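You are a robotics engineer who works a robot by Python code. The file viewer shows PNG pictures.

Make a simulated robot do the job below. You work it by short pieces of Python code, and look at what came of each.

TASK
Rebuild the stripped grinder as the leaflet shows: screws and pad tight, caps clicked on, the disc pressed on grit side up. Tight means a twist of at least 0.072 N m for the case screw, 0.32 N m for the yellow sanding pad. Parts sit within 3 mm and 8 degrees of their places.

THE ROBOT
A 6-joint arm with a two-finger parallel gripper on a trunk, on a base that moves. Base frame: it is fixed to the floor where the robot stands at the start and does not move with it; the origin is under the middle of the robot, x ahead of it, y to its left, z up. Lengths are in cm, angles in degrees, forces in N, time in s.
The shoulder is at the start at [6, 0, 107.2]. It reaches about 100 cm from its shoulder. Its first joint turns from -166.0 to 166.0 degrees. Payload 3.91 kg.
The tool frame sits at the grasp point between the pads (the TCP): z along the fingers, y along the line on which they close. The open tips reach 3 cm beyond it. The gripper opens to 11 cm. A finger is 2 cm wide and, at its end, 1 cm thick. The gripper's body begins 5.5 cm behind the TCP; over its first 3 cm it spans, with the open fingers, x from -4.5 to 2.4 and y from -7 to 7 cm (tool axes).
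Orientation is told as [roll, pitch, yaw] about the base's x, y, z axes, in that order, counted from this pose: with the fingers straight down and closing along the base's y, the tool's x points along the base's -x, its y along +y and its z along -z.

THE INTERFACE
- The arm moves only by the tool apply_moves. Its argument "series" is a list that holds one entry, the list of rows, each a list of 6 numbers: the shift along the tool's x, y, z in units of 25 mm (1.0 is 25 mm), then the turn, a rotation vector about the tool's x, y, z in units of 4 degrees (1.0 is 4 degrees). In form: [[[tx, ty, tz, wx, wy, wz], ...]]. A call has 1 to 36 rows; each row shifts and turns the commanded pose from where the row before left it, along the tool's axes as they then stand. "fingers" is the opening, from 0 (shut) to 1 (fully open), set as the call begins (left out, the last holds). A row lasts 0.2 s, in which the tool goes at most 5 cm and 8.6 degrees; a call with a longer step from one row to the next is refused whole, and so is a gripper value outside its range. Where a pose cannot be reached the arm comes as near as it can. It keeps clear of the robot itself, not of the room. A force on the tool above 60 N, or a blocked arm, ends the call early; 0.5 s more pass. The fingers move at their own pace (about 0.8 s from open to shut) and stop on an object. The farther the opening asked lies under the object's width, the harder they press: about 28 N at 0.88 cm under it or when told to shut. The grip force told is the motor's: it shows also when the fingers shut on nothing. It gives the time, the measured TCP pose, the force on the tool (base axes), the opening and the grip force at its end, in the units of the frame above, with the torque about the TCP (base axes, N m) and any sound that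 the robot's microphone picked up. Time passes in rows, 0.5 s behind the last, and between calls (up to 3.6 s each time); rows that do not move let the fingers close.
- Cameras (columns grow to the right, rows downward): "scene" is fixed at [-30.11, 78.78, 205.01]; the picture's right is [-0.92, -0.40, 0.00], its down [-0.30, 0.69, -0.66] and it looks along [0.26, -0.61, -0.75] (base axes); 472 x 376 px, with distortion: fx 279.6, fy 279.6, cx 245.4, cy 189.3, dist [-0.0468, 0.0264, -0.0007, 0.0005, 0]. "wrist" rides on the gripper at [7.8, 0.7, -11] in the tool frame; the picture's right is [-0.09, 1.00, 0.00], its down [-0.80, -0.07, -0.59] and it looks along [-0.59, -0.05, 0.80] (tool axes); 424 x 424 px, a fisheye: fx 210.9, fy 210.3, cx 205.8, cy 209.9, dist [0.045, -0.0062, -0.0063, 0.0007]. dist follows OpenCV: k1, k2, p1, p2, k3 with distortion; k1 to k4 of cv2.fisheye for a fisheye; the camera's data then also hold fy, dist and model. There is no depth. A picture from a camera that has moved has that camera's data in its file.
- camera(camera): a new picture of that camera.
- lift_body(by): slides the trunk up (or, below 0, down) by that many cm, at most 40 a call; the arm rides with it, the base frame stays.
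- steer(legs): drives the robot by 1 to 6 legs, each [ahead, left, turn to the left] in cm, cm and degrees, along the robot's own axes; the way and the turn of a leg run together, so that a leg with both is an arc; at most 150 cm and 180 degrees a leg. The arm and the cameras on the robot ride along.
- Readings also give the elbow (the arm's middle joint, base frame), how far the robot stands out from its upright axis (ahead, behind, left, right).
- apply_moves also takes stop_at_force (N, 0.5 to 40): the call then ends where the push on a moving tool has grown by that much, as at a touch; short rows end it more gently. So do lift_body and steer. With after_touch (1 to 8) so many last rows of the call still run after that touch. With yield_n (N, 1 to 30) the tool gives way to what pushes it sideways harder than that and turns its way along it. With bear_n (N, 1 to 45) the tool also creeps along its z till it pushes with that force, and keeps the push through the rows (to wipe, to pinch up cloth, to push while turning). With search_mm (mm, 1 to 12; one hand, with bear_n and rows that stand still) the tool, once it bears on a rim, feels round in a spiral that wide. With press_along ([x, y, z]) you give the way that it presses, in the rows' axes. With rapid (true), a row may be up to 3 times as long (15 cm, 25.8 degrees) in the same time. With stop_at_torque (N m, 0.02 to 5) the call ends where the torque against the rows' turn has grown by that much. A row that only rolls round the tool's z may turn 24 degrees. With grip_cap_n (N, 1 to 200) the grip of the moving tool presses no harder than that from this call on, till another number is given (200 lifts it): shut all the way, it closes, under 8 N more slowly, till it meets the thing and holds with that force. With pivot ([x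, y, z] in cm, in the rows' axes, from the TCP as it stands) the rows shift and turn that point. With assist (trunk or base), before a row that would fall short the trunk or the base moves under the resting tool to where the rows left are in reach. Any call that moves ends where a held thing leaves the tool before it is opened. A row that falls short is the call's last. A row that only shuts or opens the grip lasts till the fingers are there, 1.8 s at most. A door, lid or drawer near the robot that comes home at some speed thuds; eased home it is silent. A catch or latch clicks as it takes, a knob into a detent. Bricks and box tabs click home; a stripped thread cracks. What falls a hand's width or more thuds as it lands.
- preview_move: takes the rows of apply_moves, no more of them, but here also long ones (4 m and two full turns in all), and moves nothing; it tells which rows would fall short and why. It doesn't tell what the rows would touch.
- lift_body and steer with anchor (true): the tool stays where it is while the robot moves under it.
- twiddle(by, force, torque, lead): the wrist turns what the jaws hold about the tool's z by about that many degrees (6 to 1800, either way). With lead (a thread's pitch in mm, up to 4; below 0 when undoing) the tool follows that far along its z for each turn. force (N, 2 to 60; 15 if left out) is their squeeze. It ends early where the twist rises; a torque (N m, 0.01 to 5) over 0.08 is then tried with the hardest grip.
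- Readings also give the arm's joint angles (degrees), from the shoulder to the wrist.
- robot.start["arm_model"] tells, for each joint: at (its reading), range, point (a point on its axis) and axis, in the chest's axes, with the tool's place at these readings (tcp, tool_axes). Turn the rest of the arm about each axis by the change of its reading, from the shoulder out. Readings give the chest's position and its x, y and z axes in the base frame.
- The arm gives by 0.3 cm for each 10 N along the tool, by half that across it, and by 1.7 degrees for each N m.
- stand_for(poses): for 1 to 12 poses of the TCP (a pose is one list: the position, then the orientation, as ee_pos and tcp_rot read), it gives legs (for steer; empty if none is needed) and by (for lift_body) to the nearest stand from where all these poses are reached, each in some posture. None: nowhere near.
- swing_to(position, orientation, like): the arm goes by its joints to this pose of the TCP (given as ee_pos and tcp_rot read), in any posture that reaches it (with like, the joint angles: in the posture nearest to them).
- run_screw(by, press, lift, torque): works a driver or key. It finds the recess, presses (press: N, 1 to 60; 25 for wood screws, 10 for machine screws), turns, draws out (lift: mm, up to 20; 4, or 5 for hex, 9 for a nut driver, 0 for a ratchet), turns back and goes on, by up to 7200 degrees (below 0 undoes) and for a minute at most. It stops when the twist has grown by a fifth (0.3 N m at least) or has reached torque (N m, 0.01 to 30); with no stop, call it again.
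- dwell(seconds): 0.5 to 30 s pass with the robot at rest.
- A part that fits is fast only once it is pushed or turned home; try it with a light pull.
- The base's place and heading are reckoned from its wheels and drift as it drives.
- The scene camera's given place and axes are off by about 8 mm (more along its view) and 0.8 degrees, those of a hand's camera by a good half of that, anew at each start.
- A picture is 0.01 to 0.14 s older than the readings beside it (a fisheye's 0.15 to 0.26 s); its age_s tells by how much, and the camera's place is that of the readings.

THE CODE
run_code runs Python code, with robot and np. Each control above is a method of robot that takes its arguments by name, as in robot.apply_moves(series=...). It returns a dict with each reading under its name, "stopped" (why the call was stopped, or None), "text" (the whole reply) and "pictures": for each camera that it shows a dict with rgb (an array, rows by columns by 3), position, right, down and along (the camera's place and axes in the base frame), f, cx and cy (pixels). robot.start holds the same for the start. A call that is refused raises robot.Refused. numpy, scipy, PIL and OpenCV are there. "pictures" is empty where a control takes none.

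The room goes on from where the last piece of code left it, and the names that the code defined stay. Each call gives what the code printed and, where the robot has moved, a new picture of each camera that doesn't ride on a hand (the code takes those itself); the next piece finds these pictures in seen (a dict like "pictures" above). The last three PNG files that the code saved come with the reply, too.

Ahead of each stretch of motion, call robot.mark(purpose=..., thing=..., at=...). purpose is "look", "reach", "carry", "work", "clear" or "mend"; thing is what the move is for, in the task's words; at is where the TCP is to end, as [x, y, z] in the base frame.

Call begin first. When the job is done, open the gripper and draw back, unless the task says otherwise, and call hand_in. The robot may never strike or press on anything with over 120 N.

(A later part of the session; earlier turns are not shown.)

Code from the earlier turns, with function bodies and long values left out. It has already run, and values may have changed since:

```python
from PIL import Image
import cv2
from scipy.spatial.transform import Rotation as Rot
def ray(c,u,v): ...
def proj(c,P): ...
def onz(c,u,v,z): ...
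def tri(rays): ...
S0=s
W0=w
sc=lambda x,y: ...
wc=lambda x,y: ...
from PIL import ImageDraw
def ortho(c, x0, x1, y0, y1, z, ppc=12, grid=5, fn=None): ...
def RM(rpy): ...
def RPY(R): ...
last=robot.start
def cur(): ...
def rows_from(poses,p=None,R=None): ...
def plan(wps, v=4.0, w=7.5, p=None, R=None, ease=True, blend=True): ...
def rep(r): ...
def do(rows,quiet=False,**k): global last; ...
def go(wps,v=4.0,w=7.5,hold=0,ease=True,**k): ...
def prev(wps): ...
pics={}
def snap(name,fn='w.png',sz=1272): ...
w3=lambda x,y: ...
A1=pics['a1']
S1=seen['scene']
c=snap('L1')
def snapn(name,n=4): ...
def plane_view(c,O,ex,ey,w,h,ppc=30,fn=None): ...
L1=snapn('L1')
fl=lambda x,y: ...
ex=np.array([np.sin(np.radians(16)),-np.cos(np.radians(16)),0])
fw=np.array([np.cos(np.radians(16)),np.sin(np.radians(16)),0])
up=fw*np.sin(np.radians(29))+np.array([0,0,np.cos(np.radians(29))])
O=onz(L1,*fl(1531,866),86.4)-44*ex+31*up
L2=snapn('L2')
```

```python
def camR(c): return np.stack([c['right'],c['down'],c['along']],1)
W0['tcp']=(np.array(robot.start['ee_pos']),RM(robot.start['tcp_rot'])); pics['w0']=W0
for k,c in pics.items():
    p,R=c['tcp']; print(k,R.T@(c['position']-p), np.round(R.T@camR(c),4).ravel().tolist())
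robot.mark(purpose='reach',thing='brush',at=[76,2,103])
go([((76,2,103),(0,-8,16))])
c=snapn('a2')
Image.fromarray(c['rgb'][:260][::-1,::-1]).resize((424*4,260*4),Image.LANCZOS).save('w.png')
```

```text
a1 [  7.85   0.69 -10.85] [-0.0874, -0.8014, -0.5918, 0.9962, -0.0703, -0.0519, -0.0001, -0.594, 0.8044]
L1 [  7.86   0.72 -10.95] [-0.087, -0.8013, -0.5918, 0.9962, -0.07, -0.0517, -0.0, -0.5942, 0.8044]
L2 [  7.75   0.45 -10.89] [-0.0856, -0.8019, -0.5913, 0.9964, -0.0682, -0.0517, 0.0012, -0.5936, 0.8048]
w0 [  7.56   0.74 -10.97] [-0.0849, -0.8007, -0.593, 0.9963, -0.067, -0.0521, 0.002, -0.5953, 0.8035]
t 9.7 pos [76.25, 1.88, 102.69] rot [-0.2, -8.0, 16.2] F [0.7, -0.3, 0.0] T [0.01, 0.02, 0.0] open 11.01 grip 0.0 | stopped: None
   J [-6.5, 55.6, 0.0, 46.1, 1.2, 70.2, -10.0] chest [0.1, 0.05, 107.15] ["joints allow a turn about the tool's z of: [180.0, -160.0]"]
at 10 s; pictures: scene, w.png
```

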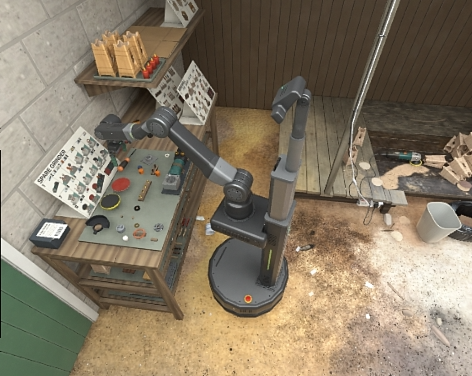

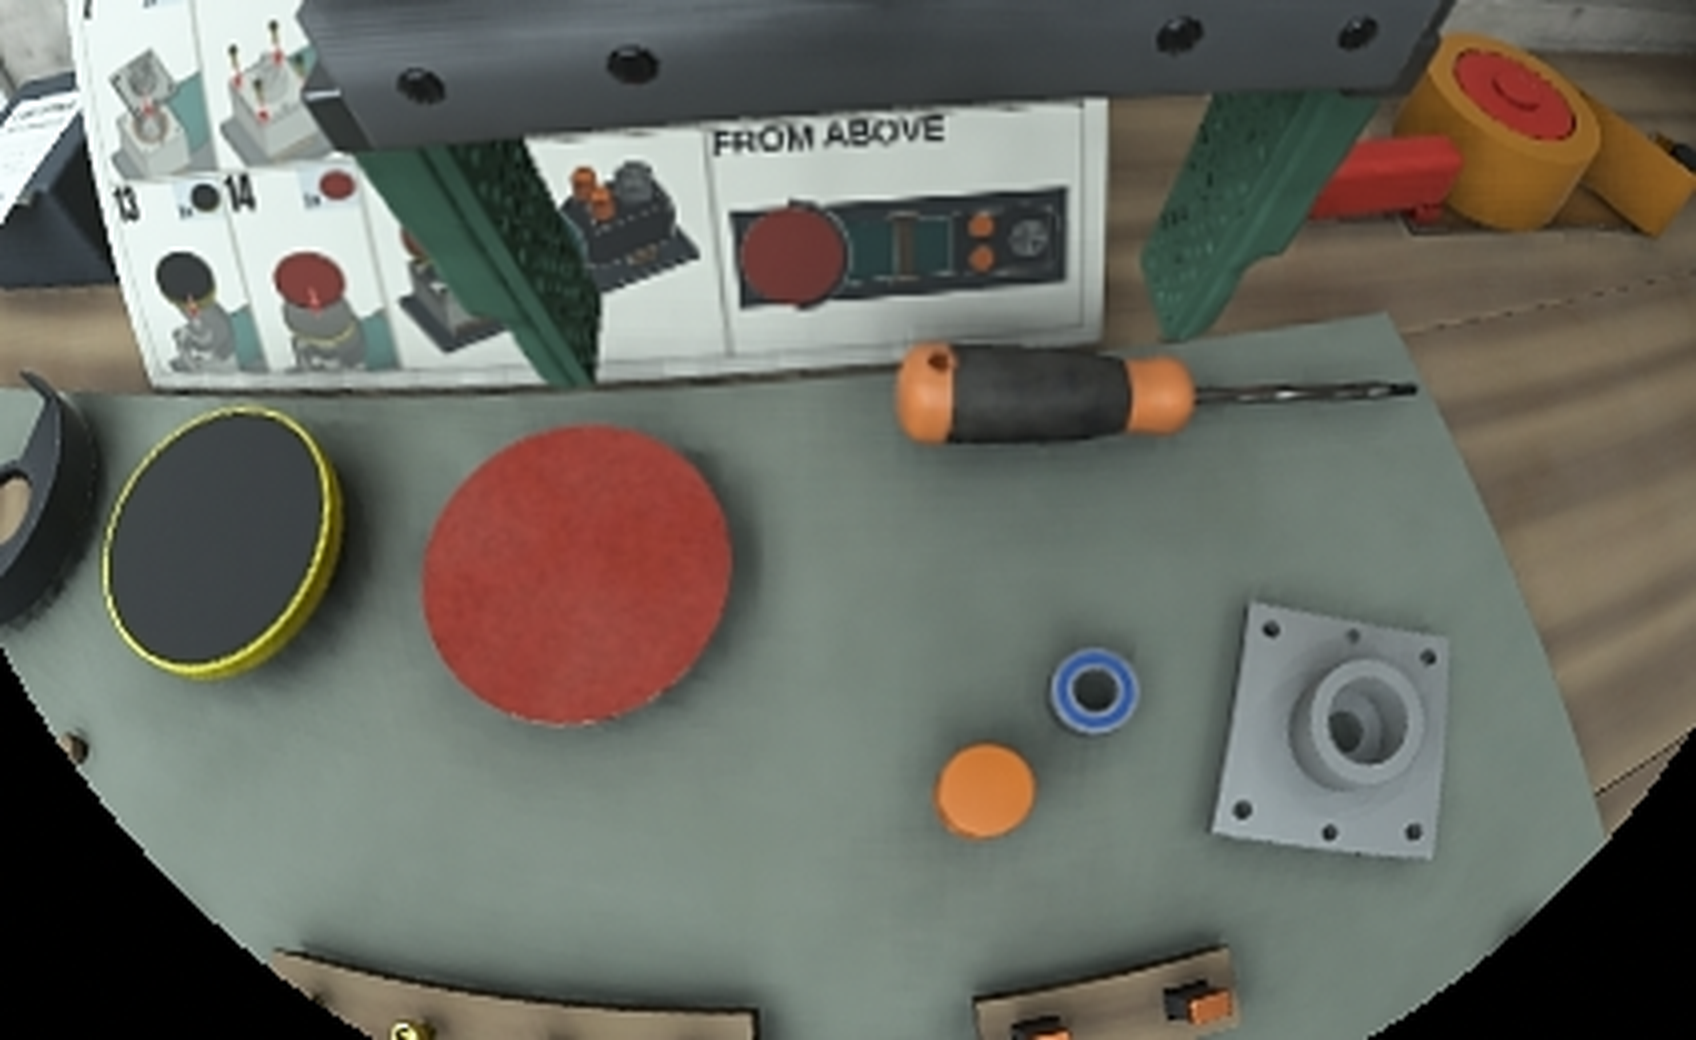

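```python
Ms=Rot.from_matrix([c['tcp'][1].T@camR(c) for c in pics.values()]).mean().as_matrix()
print(np.round(Ms,4))
off=np.array([7.8,.7,-11])
for k,c in pics.items():
    R=camR(c)@Ms.T; print(k,c['position']-R@off,RPY(R),'| read',c['tcp'][0],RPY(c['tcp'][1]))
for i in range(3):
    r=robot.camera(camera='wrist'); print(r.keys(), r['pictures']['wrist']['position'].tolist(), r['pictures']['wrist']['right'].tolist())
am=robot.start['arm_model']
def fk(r):
    p=np.array(am['tcp'],float);R=np.array(am['tool_axes'],float).T
    for i in reversed(range(7)):
        ax=np.array(am['axis'][i]); 
        if np.linalg.norm(ax)<.5: continue
        Q=Rot.from_rotvec(ax/np.linalg.norm(ax)*np.radians(r['joint angles'][i]-am['at'][i])).as_matrix()
        p=Q@(p-am['point'][i])+am['point'][i];R=Q@R
    A=np.array(r['chest axes']).T
    return A@p+r['chest position'],RPY(A@R)
print(fk(last),fk(robot.start))
print(last['text'])
```

```text
[[-0.09 -0.8  -0.59]
 [ 1.   -0.07 -0.05]
 [ 0.   -0.59  0.8 ]]
a1 [ 52.28  12.14 107.95] [ 0.13  0.14 15.95] | read [ 52.33  12.16 108.11] [ 0.1  0.1 16. ]
L1 [ 80.28  15.27 110.07] [ -0.14 -49.97  16.06] | read [ 80.29  15.25 110.16] [ -0.2 -50.   16.1]
L2 [ 87.45  16.73 113.94] [  0.09 -53.92  15.89] | read [ 87.26  16.93 113.98] [  0.2 -54.   15.8]
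w0 [  8.89  32.78 118.5 ] [-0.09 -0.04 -0.  ] | read [  8.64  32.75 118.52] [ 0.   0.  -0.1]
a2 [ 76.34   1.93 102.85] [-0.13 -8.11 16.13] | read [ 76.25   1.88 102.69] [-0.2 -8.  16.2]
dict_keys(['stopped', 'text', 'taken', 'pictures']) [67.23, 0.05, 112.64] [-0.194, 0.981, 0.0096]
dict_keys(['stopped', 'text', 'taken', 'pictures']) [67.23, 0.05, 112.64] [-0.194, 0.981, 0.0096]
dict_keys(['stopped', 'text', 'taken', 'pictures']) [67.23, 0.05, 112.64] [-0.194, 0.981, 0.0096]
(array([ 76.13,   1.8 , 102.78]), array([-0.19, -8.06, 16.18])) (array([  8.78,  32.68, 118.59]), array([ 0., -0.,  0.]))
t: 9.7
ee_pos: [76.25, 1.88, 102.69]
tcp_rot: [-0.2, -8.0, 16.2]
wrist_force: [0.7, -0.3, 0.0]
ft_torque: [0.01, 0.02, 0.0]
opening: 11.01
grasp_force: 0.0
joint angles: [-6.5, 55.6, 0.0, 46.1, 1.2, 70.2, -10.0]
elbow: [38.64, 3.4, 135.77]
joints allow a turn about the tool's z of: [180.0, -160.0]
trunk travel left (down, up): [-48.7, 5.3]
robot x, y, heading: [0.15, 0.38, 0.1]
stands out: [80.1, 28.0, 28.0, 28.0]
chest position: [0.1, 0.05, 107.15]
chest axes: [[1.0, 0.0, -0.0019], [0.0, 1.0, -0.0002], [0.0019, 0.0002, 1.0]]
at 10 s; pictures: none, as the robot has not moved
```

```python
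def zoom(c,u0,v0,u1,v1,k=10,fn=None,pts=None,gam=1.0,tick=5,curves=None):
    u0,v0,u1,v1=[int(round(x)) for x in (u0,v0,u1,v1)]
    im=Image.fromarray((255*(c['rgb']/255.)**gam).astype(np.uint8)).crop((u0,v0,u1,v1)).resize(((u1-u0)*k,(v1-v0)*k),Image.BICUBIC)
    d=ImageDraw.Draw(im)
    for u in range(u0,u1):
        if u%tick==0: x=(u-u0+.5)*k; d.line([(x,0),(x,8)],fill=(255,255,0)); d.text((x-8,9),str(u),fill=(255,255,0)) if u%(2*tick)==0 else None
    for v in range(v0,v1):
        if v%tick==0: y=(v-v0+.5)*k; d.line([(0,y),(8,y)],fill=(255,255,0)); d.text((10,y-5),str(v),fill=(255,255,0)) if v%(2*tick)==0 else None
    for p in (pts if pts is not None else []):
        x=(p[0]-u0+.5)*k;y=(p[1]-v0+.5)*k; d.line([(x-5,y),(x+5,y)],fill=(255,0,0)); d.line([(x,y-5),(x,y+5)],fill=(255,0,0))
    for cu in (curves if curves is not None else []):
        for p in cu:
            x=(p[0]-u0+.5)*k;y=(p[1]-v0+.5)*k; d.ellipse([x-1,y-1,x+1,y+1],fill=(255,0,255))
    if fn: im.save(fn)
    return im
def side(ims,fn):
    W=sum(i.width for i in ims);H=max(i.height for i in ims);o=Image.new('RGB',(W,H));x=0
    for i in ims: o.paste(i,(x,0));x+=i.width
    o.save(fn)
CT=dict(A1); CT.update(position=off,right=Ms[:,0],down=Ms[:,1],along=Ms[:,2])
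pts=[proj(CT,[x,y,z]) for x in(-1,1) for y in(-5.5,5.5) for z in (3,0,-3)]
print(np.array(pts))
for nm in ('L1','L2'):
    side([zoom(pics[nm],70,155,150,245,9,pts=pts,gam=.6),zoom(pics[nm],262,150,342,240,9,pts=pts,gam=.6)],nm+'z.png')
side([zoom(A1,70,155,150,245,9,pts=pts,gam=.9),zoom(A1,262,150,342,240,9,pts=pts,gam=.9)],'z.png')
```

```text
[[139.83 199.61]
 [129.55 223.08]
 [116.66 254.6 ]
 [275.48 189.76]
 [286.89 212.46]
 [301.49 243.6 ]
 [133.44 178.26]
 [120.83 199.82]
 [104.27 230.2 ]
 [277.75 167.06]
 [291.03 187.34]
 [308.97 216.74]]
at 10 s; pictures: L1z.png, L2z.png, z.png
```

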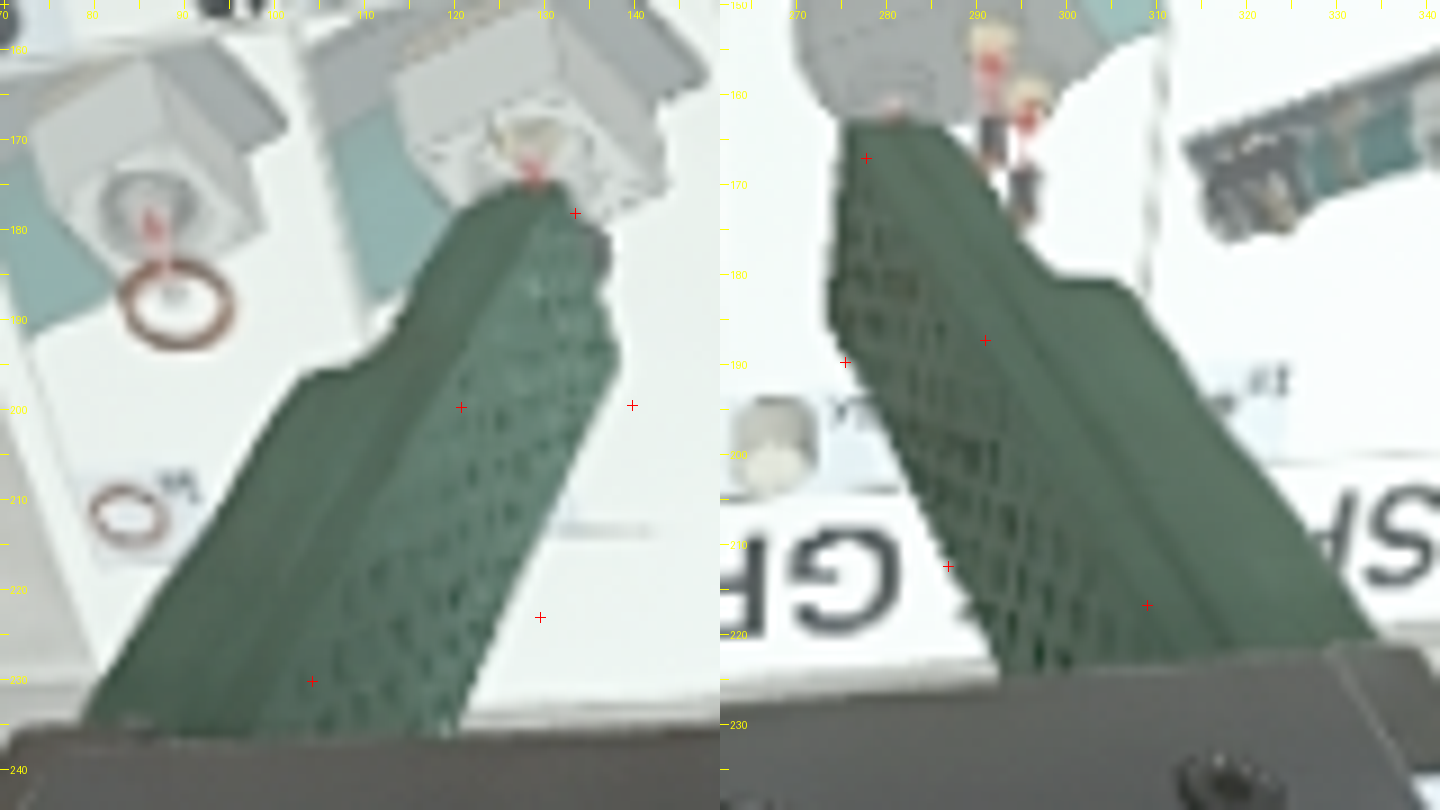

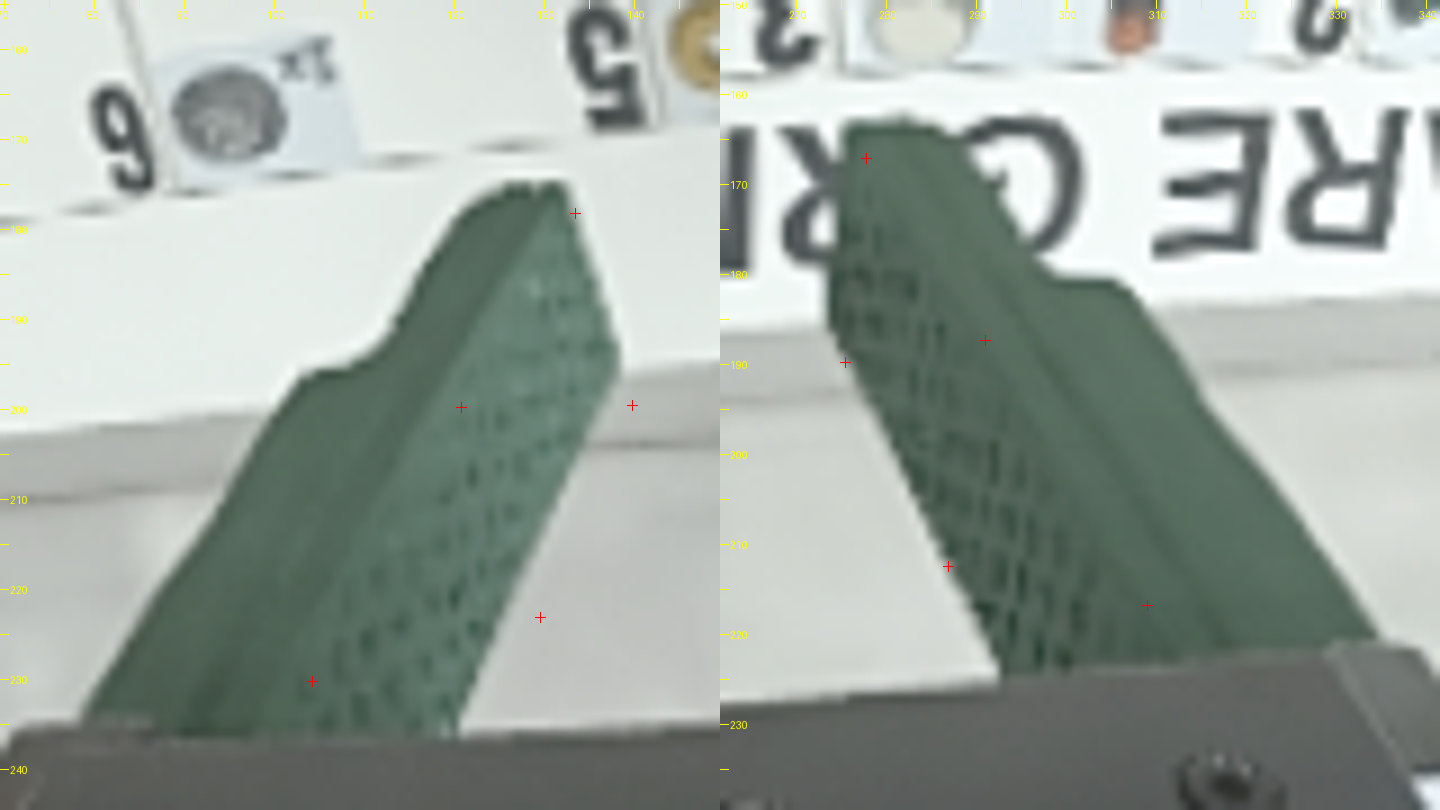

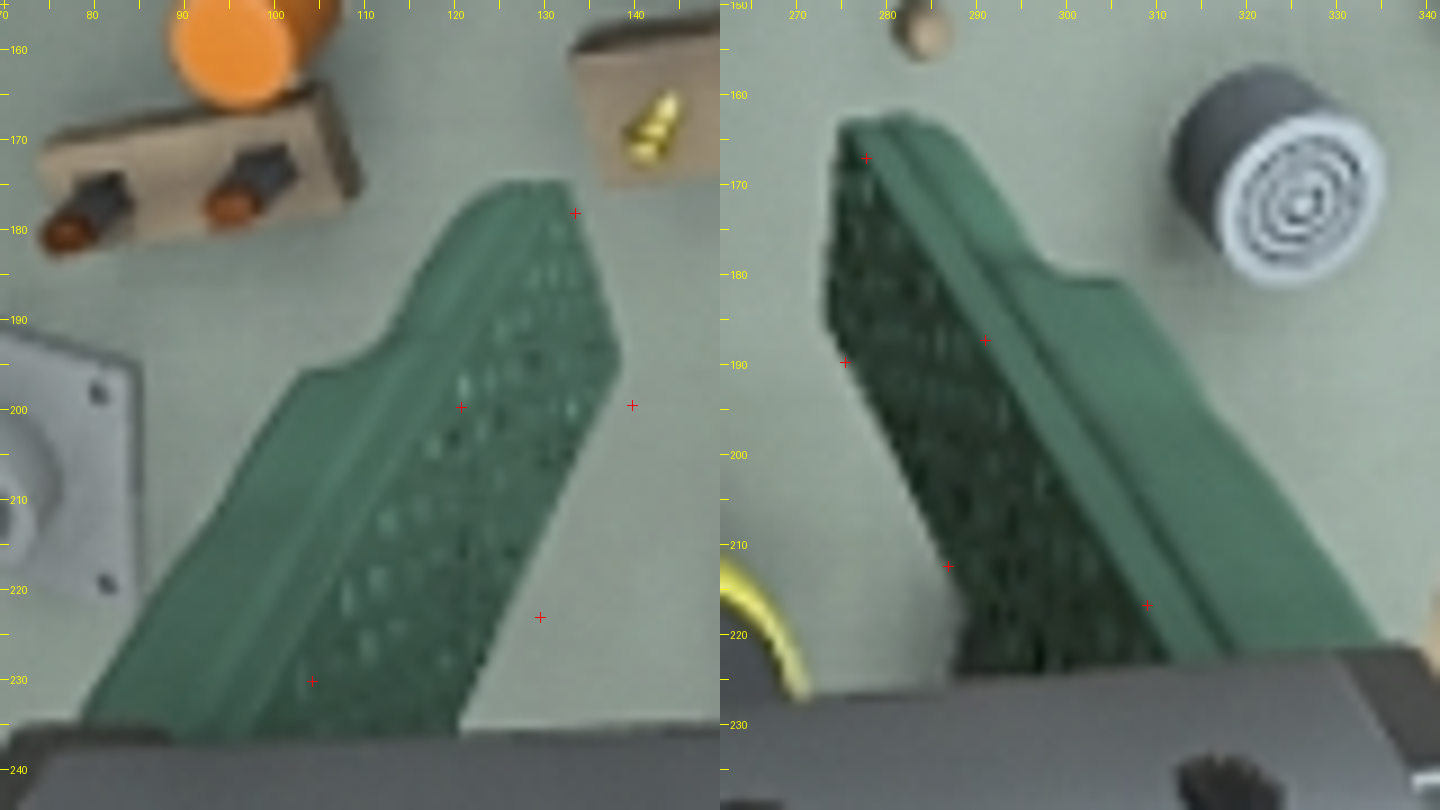

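```python
from scipy.optimize import least_squares
from scipy.ndimage import map_coordinates, gaussian_filter
def toolcam(m):
    M=Rot.from_rotvec(np.radians(m[3:])).as_matrix()@Ms
    c=dict(A1); c.update(position=off+m[:3],right=M[:,0],down=M[:,1],along=M[:,2]); return c
fc=[((1,-5.5,3),(132.5,174.6)),((-1,-5.5,3),(138.7,195.3)),((1,5.5,3),(274.9,162.9)),((-1,5.5,3),(273.3,185.3))]
fe=[((-1,-5.5),(120.6,235.5)),((1,-5.5),(97.5,236)),((-1,5.5),(292.5,224.5)),((1,5.5),(311.5,222.5))]
def fres(m,hw,zs):
    c=toolcam(m); r=[]
    for P,uv in fc: r+=list((proj(c,[P[0]*hw,P[1],P[2]])-uv)/.4)
    for (P,uv),z in zip(fe,zs): r+=list((proj(c,[P[0]*hw,P[1],z])-uv)/.8)
    return r
f=lambda x:np.r_[fres(x[:6],x[6],x[7:]),x[:3]/.3,x[3:6]/.3,(x[6]-1)/.05]
o=least_squares(f,np.r_[np.zeros(6),1,-1,-3,-1,-3]); print(o.x,o.fun)
MOUNT=o.x[:6].copy()
def fused(c):
    Rc=camR(c)@Ms.T; pc=np.array(c['position'])-Rc@off
    p,R=c['tcp']; return (p+pc)/2,Rot.from_matrix([R,Rc]).mean().as_matrix()
def mk(c,p,R,m=None):
    t=toolcam(MOUNT if m is None else m); d=dict(c)
    d.update(position=p+R@t['position'],right=R@t['right'],down=R@t['down'],along=R@t['along'],pose=(p,R)); return d
adj={}
def C(name):
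    c=pics[name]; p,R=adj.get(name) or fused(c); return mk(c,p,R)
def T(name):
    return mk(pics[name],np.zeros(3),np.eye(3))
def edges(c,P,N,span=2.5,pol=0,chan=None):
    # P: 3D points, N: 3D outward normals; sub-pixel edge along the projected normal
    uv=proj(c,P); n=proj(c,P+.01*N)-uv; n/=np.linalg.norm(n,axis=1)[:,None]
    ts=np.arange(-span-1,span+1.01,.25)
    pts=uv[:,None,:]+ts[None,:,None]*n[:,None,:]
    img=c['rgb'].astype(float)
    if chan is not None: img=(img@np.array(chan,float))[...,None]
    pr=np.stack([map_coordinates(img[...,k],[pts[...,1],pts[...,0]],order=3,mode='nearest') for k in range(img.shape[2])],-1)
    g=pr[:,4:]-pr[:,:-4]; tt=ts[2:-2]
    G=np.linalg.norm(g,axis=2) if pol==0 else pol*g.sum(2)
    i=np.clip(G[:,1:-1].argmax(1)+1,1,len(tt)-2); a=np.arange(len(P))
    y0,y1,y2=G[a,i-1],G[a,i],G[a,i+1]
    dt=np.clip(.5*(y0-y2)/np.minimum(y0-2*y1+y2,-1e-9),-1,1)*.25
    return uv+(tt[i]+dt)[:,None]*n,n,y1
def circ(x,ang):
    a=np.radians(ang); N=np.stack([np.cos(a),np.sin(a),0*a],1); return np.array(x[:3])+x[3]*N,N
def fitc(cams,x0,fix='z',arcs=None,pol=0,chan=None,spans=(3,2,1.5,1.2),verb=True):
    if isinstance(cams,dict): cams=[cams]; arcs=None if arcs is None else [arcs]
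    if arcs is None: arcs=[None]*len(cams)
    angs=[np.arange(0,360,6.) if a is None else np.concatenate([np.arange(u,v,4.) for u,v in a]) for a in arcs]
    x=np.array(x0,float); fr=[i for i,k in enumerate('xyzr') if k not in fix]
    for sp in spans:
        obs=[edges(c,*circ(x,a),sp,pol,chan) for c,a in zip(cams,angs)]
        def res(y):
            z=x.copy(); z[fr]=y; out=[]
            for c,a,(e,n,g) in zip(cams,angs,obs):
                P,N=circ(z,a); uv=proj(c,P); tg=proj(c,P+.01*np.cross([0,0,1],N))-uv; nn=np.stack([tg[:,1],-tg[:,0]],1); nn/=np.linalg.norm(nn,axis=1)[:,None]
                out.append(((uv-e)*nn).sum(1)*np.clip(g/max(np.median(g),1e-6),0.1,1))
            return np.concatenate(out)
        o=least_squares(res,x[fr],loss='cauchy',f_scale=.3); x[fr]=o.x
    if verb: print('circle',np.round(x,3).tolist(),'med res px %.2f'%np.median(np.abs(o.fun)))
    return x
def cv(c,x): return proj(c,circ(x,np.arange(0,360,10.))[0])
def zc(c,xs,pad=10,k=None,fn=None,gam=.8,sz=640):
    cs=[cv(c,x) for x in xs]; a=np.concatenate(cs); lo=a.min(0)-pad; hi=a.max(0)+pad
    k=k or max(2,int(sz/(hi-lo).max()))
    return zoom(c,lo[0],lo[1],hi[0],hi[1],k,fn,curves=cs,gam=gam)
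f4=fl
for nm,a,b in [('brush far',(231,543),(1212,1005)),('coverhole',(170,577),(1413,832)),('coverhole2',(243,597),(1243,810)),('coverhole3',(246,660),(1271,629))]:
    print(nm,tri([ray(C('a1'),*w3(*a)),ray(C('a2'),*fl(*b))]))
```

```text
[-0.15  0.14 -0.3  -0.   -0.2   0.08  0.98 -1.83 -3.94 -1.85 -3.96] [ 0.04 -0.09  0.07  0.16  0.33  0.44 -0.56 -0.1   0.13  0.06 -0.37 -0.19 -0.03  0.01  0.44 -0.25 -0.51  0.47 -1.01 -0.01 -0.66  0.27 -0.44]
brush far (array([64.4 , -8.64, 89.54]), [0.09, 0.09])
coverhole (array([ 69.08, -15.45,  87.65]), [0.15, 0.15])
coverhole2 (array([69.95, -9.81, 87.44]), [0.07, 0.07])
coverhole3 (array([ 75.69, -10.64,  87.44]), [0.06, 0.06])
at 10 s; pictures: none, as the robot has not moved
```

```python
def view(c,fn='w.png',k=4,gam=1.):
    Image.fromarray((255*(c['rgb'][:250][::-1,::-1]/255.)**gam).astype(np.uint8)).resize((424*k,250*k),Image.LANCZOS).save(fn)
fl=lambda x,y:(423-((x+.5)/4-.5),249-((y+.5)/4-.5))
LAST=[None]
def cur():
    p,R=np.array(last['ee_pos'],float),RM(last['tcp_rot']); return p,R
def fpose():
    c=robot.camera(camera='wrist')['pictures']['wrist']; c['tcp']=cur(); return fused(c)
def go(wps,v=4.0,w=7.5,hold=0,ease=True,frm=None,**k):
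    p,R=frm or fpose()
    rows=rows_from(plan(wps,v,w,p,R,ease=ease),p,R)+[[0.]*6]*hold
    while len(rows)>36:
        r=do(rows[:36],**k); rows=rows[36:]
        if r['stopped']: return r
    return do(rows,**k)
robot.mark(purpose='reach',thing='brush',at=[63,-5.5,96])
go([((63,-5.5,96),(0,0,16))],fingers=0.22)
snapn('b1'); view(pics['b1'])
ortho(C('b1'),55,70,-14,2,89.5,ppc=60,grid=1,fn='o.png')
```

```text
t 11.5 pos [62.72, -5.26, 96.11] rot [0.0, -0.1, 16.2] F [-0.1, -0.2, 0.3] T [0.01, 0.01, -0.03] open 2.38 grip 0.1 | stopped: None
   J [-1.1, 47.7, 0.0, 74.0, 0.0, 58.2, -15.2] chest [0.13, -0.03, 107.12] ["joints allow a turn about the tool's z of: [180.0, -150.0]"]
at 11 s; pictures: scene, w.png, o.png
```

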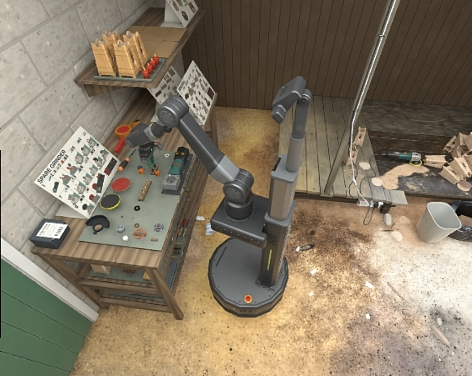

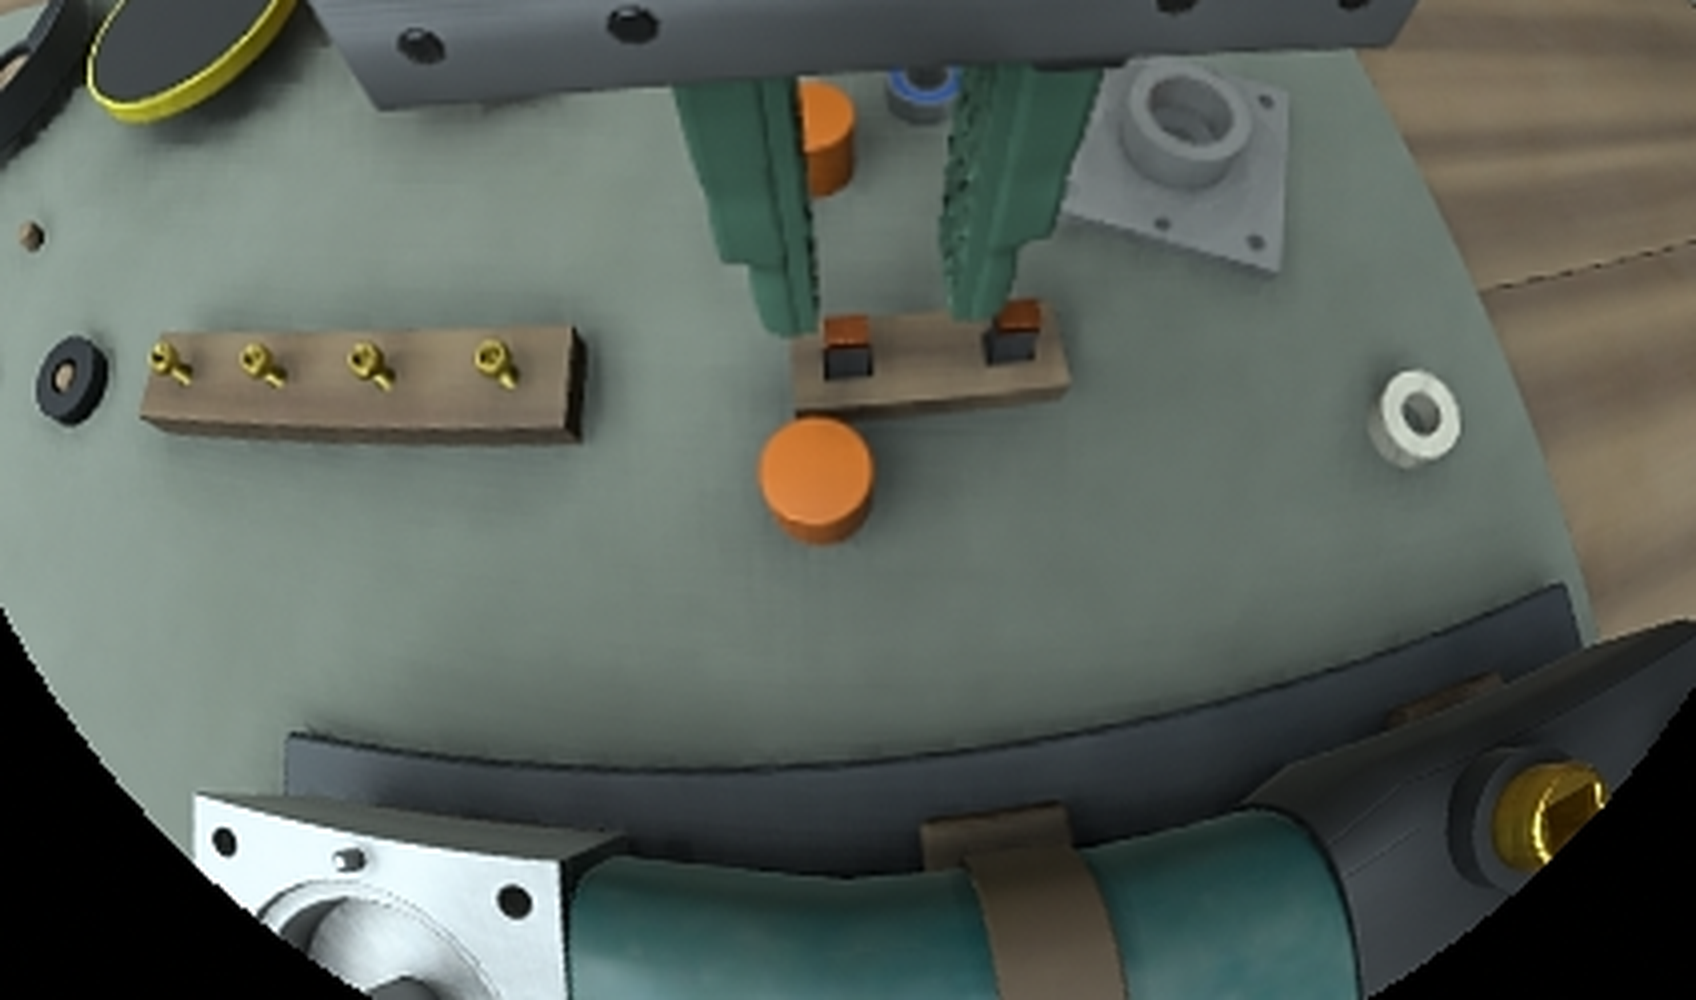

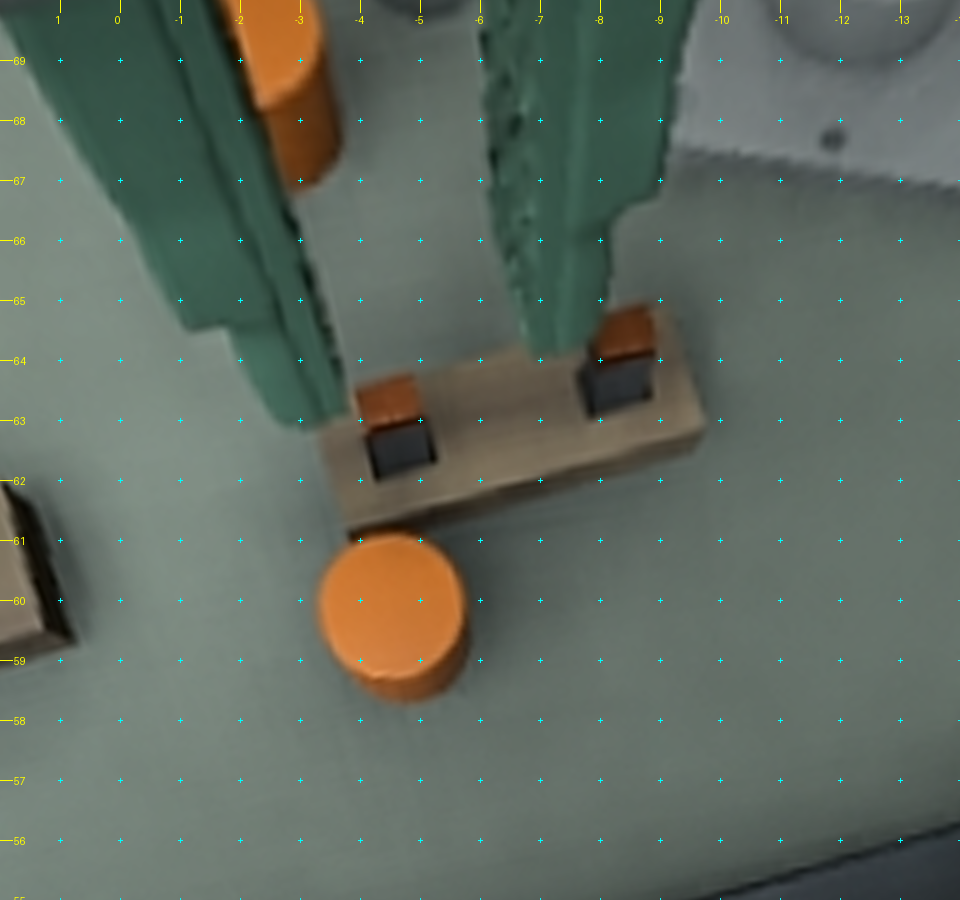

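```python
side([zoom(pics['b1'],155,145,235,185,12,gam=.7),zoom(pics['b1'],10,15,70,75,10,gam=.8)],'z.png')
side([zoom(pics['a1'],68,160,115,190,14,gam=.7),zoom(pics['a1'],0,100,25,150,12,gam=.8),zoom(pics['a2'],105,0,180,25,8,gam=.8)],'z2.png')
print(tri([ray(C('a1'),*w3(15,402)),ray(C('b1'),*fl(1572,818))]))
print(tri([ray(C('a1'),*w3(293,323)),ray(C('b1'),*fl(514,902))]))
print(tri([ray(C('a1'),*w3(418,294)),ray(C('b1'),*fl(224,842))]))
side([ortho(C('b1'),48,58,-28,-18,94,ppc=60,grid=1),ortho(C('a1'),48,58,-28,-18,94,ppc=60,grid=1)],'o.png')
```

```text
(array([ 53.72, -17.55,  95.76]), [0.05, 0.05])
(array([50.42, -2.03, 93.24]), [0.07, 0.07])
(array([48.78,  3.5 , 93.22]), [0.06, 0.06])
at 11 s; pictures: z.png, z2.png, o.png
```

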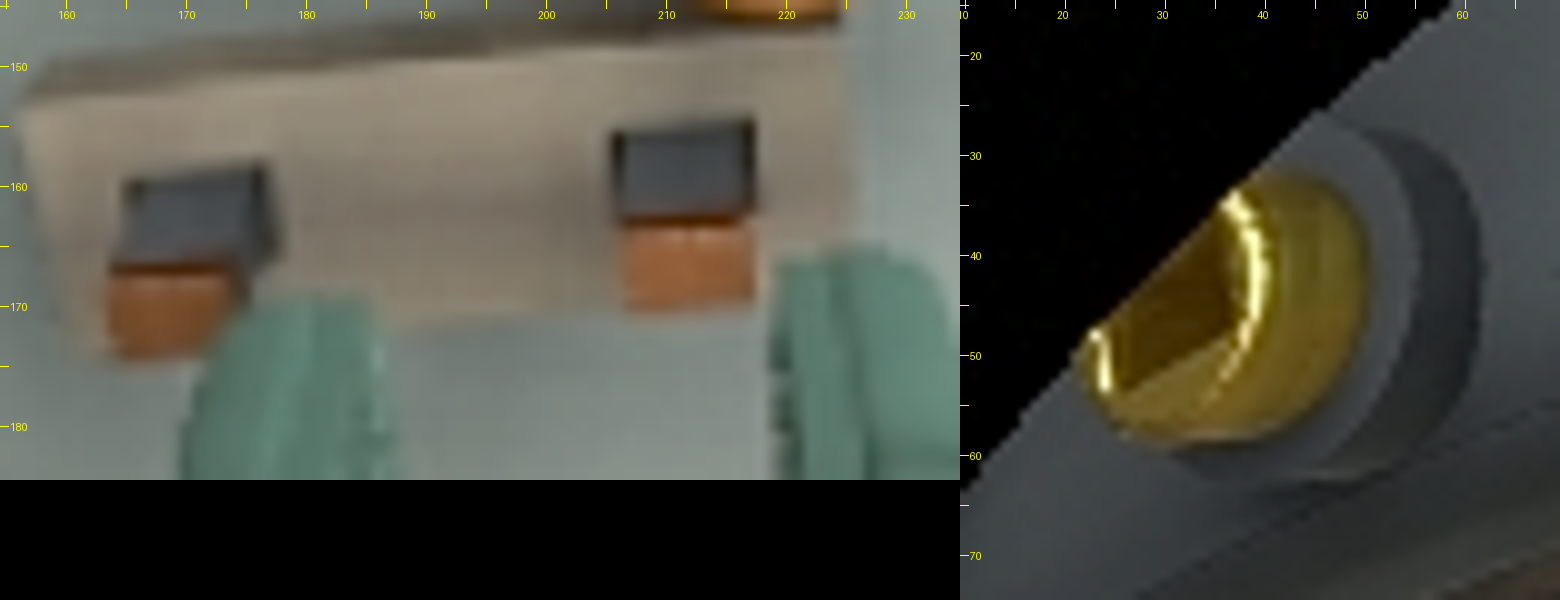

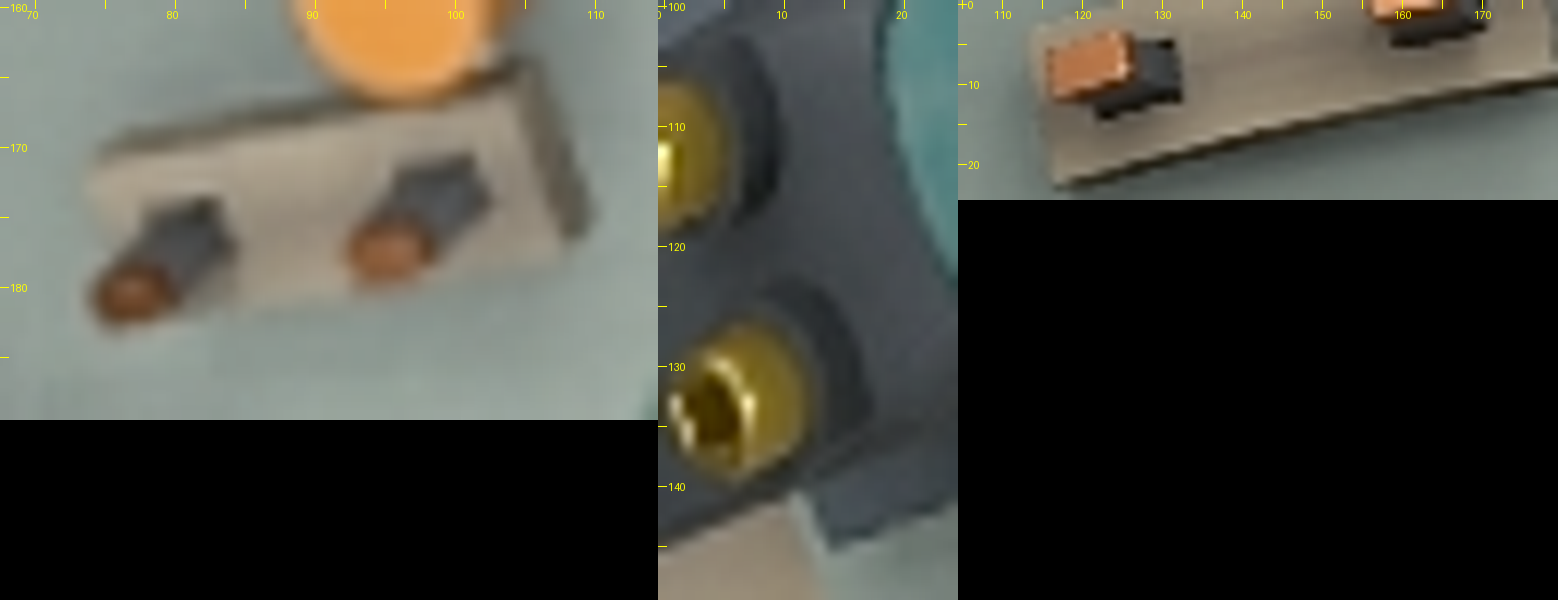

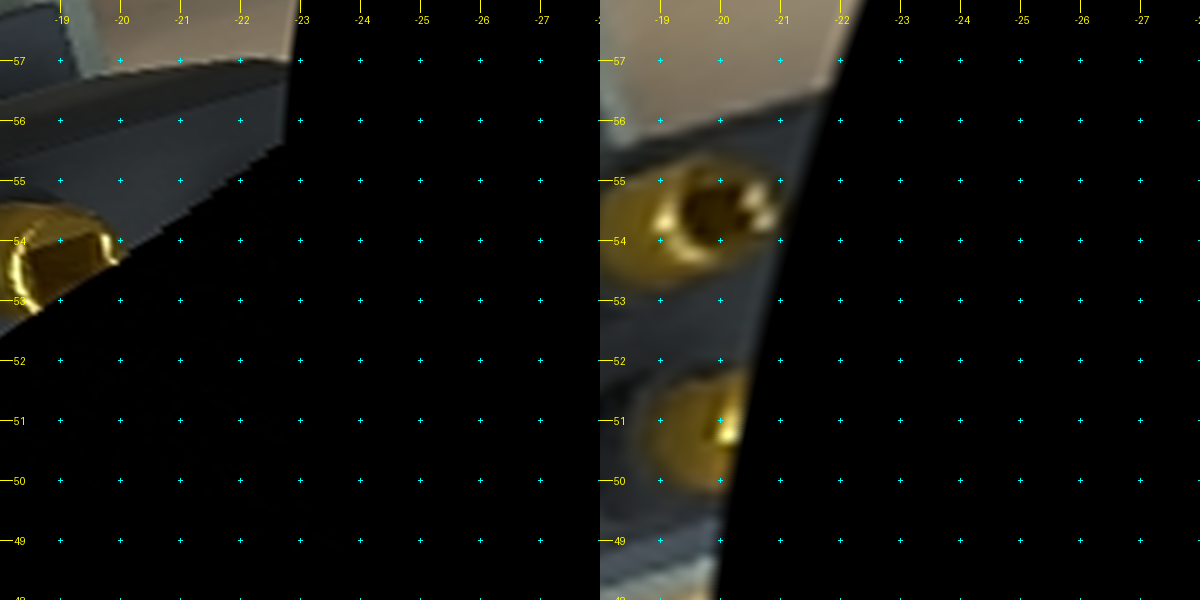

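```python
print('near',tri([ray(C('b1'),211.7,166.7),ray(C('a1'),95.3,177.4)]))
print('far',tri([ray(C('b1'),168.4,171),ray(C('a1'),77,180.5),ray(C('a2'),120.8,7.8)]))
print('block corner',tri([ray(C('b1'),155.7,152.7),ray(C('a1'),73.7,171.2)]),tri([ray(C('b1'),224.5,147.5),ray(C('a1'),104,166.3)]))
print('block far corner',tri([ray(C('b1'),160,174.5),ray(C('a2'),116.5,22)]))
for p in [(205.3,155.3),(217.3,154.3),(164.5,159.5),(176.7,157.9)]: print(onz(C('b1'),*p,88))
for p in [(206.2,163.8),(217.3,163),(206.4,170.4),(217.5,169.7)]: print(onz(C('b1'),*p,89.5))
print(C('b1')['pose'])
Tb=T('b1')
for p in [(218.6,166.3),(184.6,169.3)]: print('finger',onz(Tb,*p,3))
cap1=fitc([C('b1'),C('a1')],[59.9,-4.5,89.5,1.22],fix='')
side([zc(C('b1'),[cap1]),zc(C('a1'),[cap1])],'z.png')
```

```text
near (array([62.99, -4.58, 89.99]), [0.07, 0.07])
far (array([64.35, -8.49, 89.67]), [0.09, 0.13, 0.06])
block corner (array([ 63.37, -10.03,  88.14]), [0.02, 0.02]) (array([61.58, -3.59, 88.24]), [0.05, 0.05])
block far corner (array([65.85, -9.42, 87.92]), [0.0, 0.0])
[62.87 -5.19 88.  ]
[62.54 -4.06 88.  ]
[64.04 -9.1  88.  ]
[63.66 -7.91 88.  ]
[63.09 -5.06 89.5 ]
[62.81 -4.08 89.5 ]
[63.76 -4.91 89.5 ]
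[63.48 -3.91 89.5 ]
(array([62.81, -5.33, 96.07]), array([[-0.96, -0.28,  0.  ],
       [-0.28,  0.96,  0.  ],
       [-0.  ,  0.  , -1.  ]]))
finger [0.98 1.2  3.  ]
finger [ 0.96 -1.34  3.  ]
circle [59.879, -4.523, 89.513, 1.204] med res px 0.16
at 11 s; pictures: z.png
```

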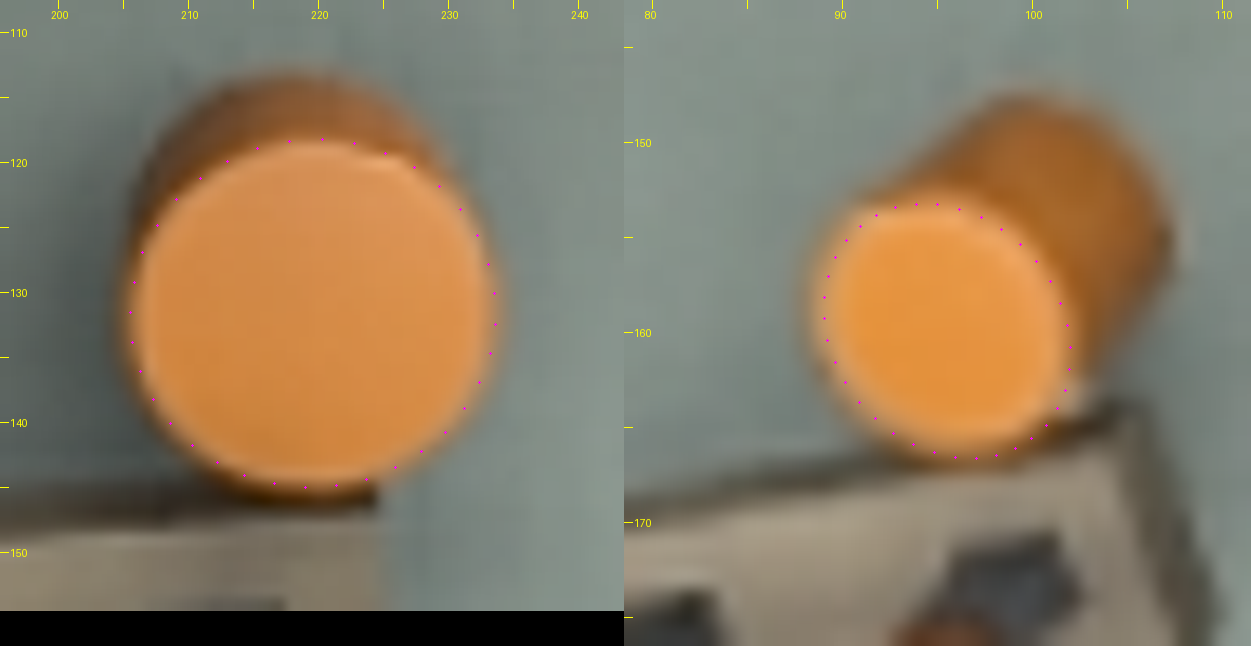

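```python
Z6=[0.]*6
def grip(cap=15,f=0.0): return do([Z6],fingers=f,grip_cap_n=cap)
robot.mark(purpose='reach',thing='brush',at=[63.1,-4.53,91.85])
go([((63.1,-4.53,93.8),(0,0,16.3)),((63.1,-4.53,91.85),(0,0,16.3))],v=2)
snapn('b2'); print(C('b2')['pose'][0])
zoom(pics['b2'],160,130,245,215,10,'z.png',gam=.7,pts=[proj(T('b2'),[0,0,z]) for z in (2.1,3)])
```

```text
t 12.8 pos [63.07, -4.57, 91.98] rot [0.0, 0.0, 16.2] F [0.0, -0.3, -0.2] T [-0.03, 0.03, -0.02] open 2.38 grip 0.1 | stopped: None
   J [-1.8, 51.7, 0.0, 74.5, 0.0, 53.7, -14.4] chest [0.13, -0.03, 107.12] ["joints allow a turn about the tool's z of: [180.0, -150.0]"]
[63.11 -4.65 91.88]
at 13 s; pictures: scene, z.png
```

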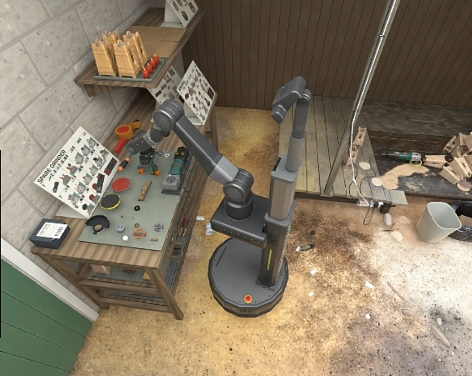

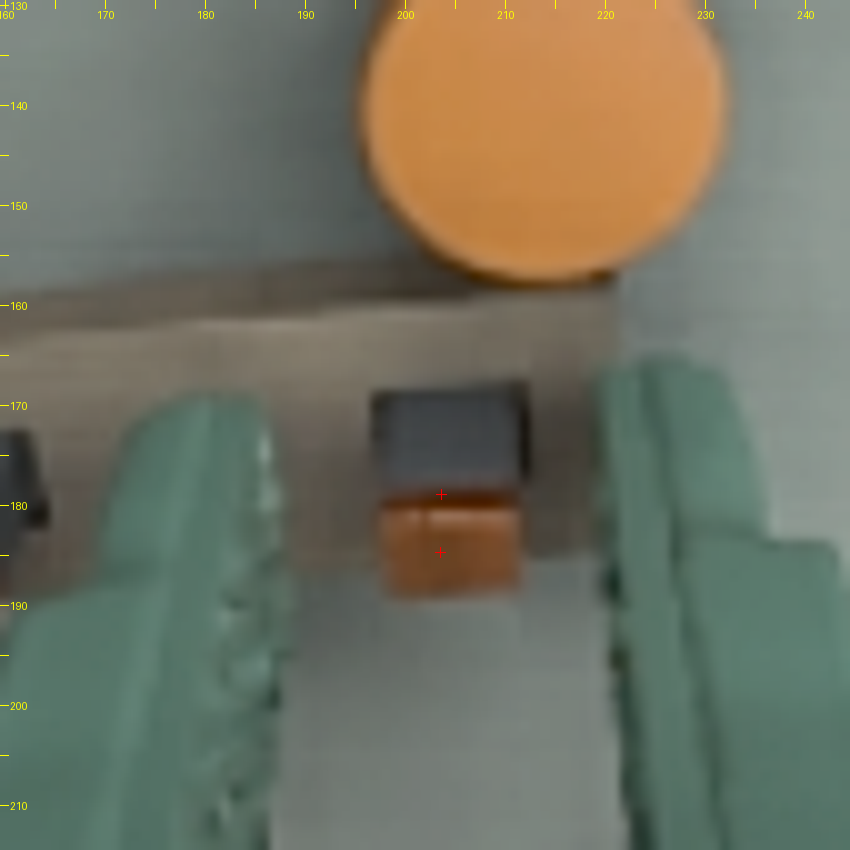

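```python
grip(12)
robot.mark(purpose='carry',thing='brush',at=[58.5,-16,103])
go([((63.1,-4.6,96),(0,0,16.3)),((62,-7.5,101.5),(0,0,16.3)),((58.5,-16,103),(0,0,16.3))],v=3)
snapn('b3'); view(pics['b3'])
ortho(C('b3'),47,59,-27,-14,95.5,ppc=70,grid=1,fn='o.png')
zoom(pics['b3'],175,140,235,205,12,'z.png',gam=.7,pts=[proj(T('b3'),[0,0,z]) for z in (2.1,3,5.2)])
```

```text
t 14.2 pos [63.09, -4.58, 91.98] rot [0.1, 0.1, 16.2] F [0.1, 1.1, 1.5] T [0.01, -0.02, -0.01] open 0.92 grip 17.4 | stopped: None
   J [-1.8, 51.8, 0.0, 74.3, 0.1, 54.0, -14.4] chest [0.13, -0.03, 107.12] ['mean force: [-0.06, -0.01, 0.26]', "joints allow a turn about the tool's z of: [180.0, -150.0]"]
t 16.3 pos [58.27, -16.03, 102.88] rot [0.1, 0.1, 16.2] F [0.4, 0.7, 0.8] T [-0.01, -0.01, -0.02] open 0.92 grip 18.1 | stopped: None
   J [10.3, 40.0, 0.0, 75.3, 0.1, 64.8, -26.5] chest [0.11, -0.07, 107.12] ["joints allow a turn about the tool's z of: [200.0, -140.0]"]
at 16 s; pictures: scene, w.png, o.png, z.png
```

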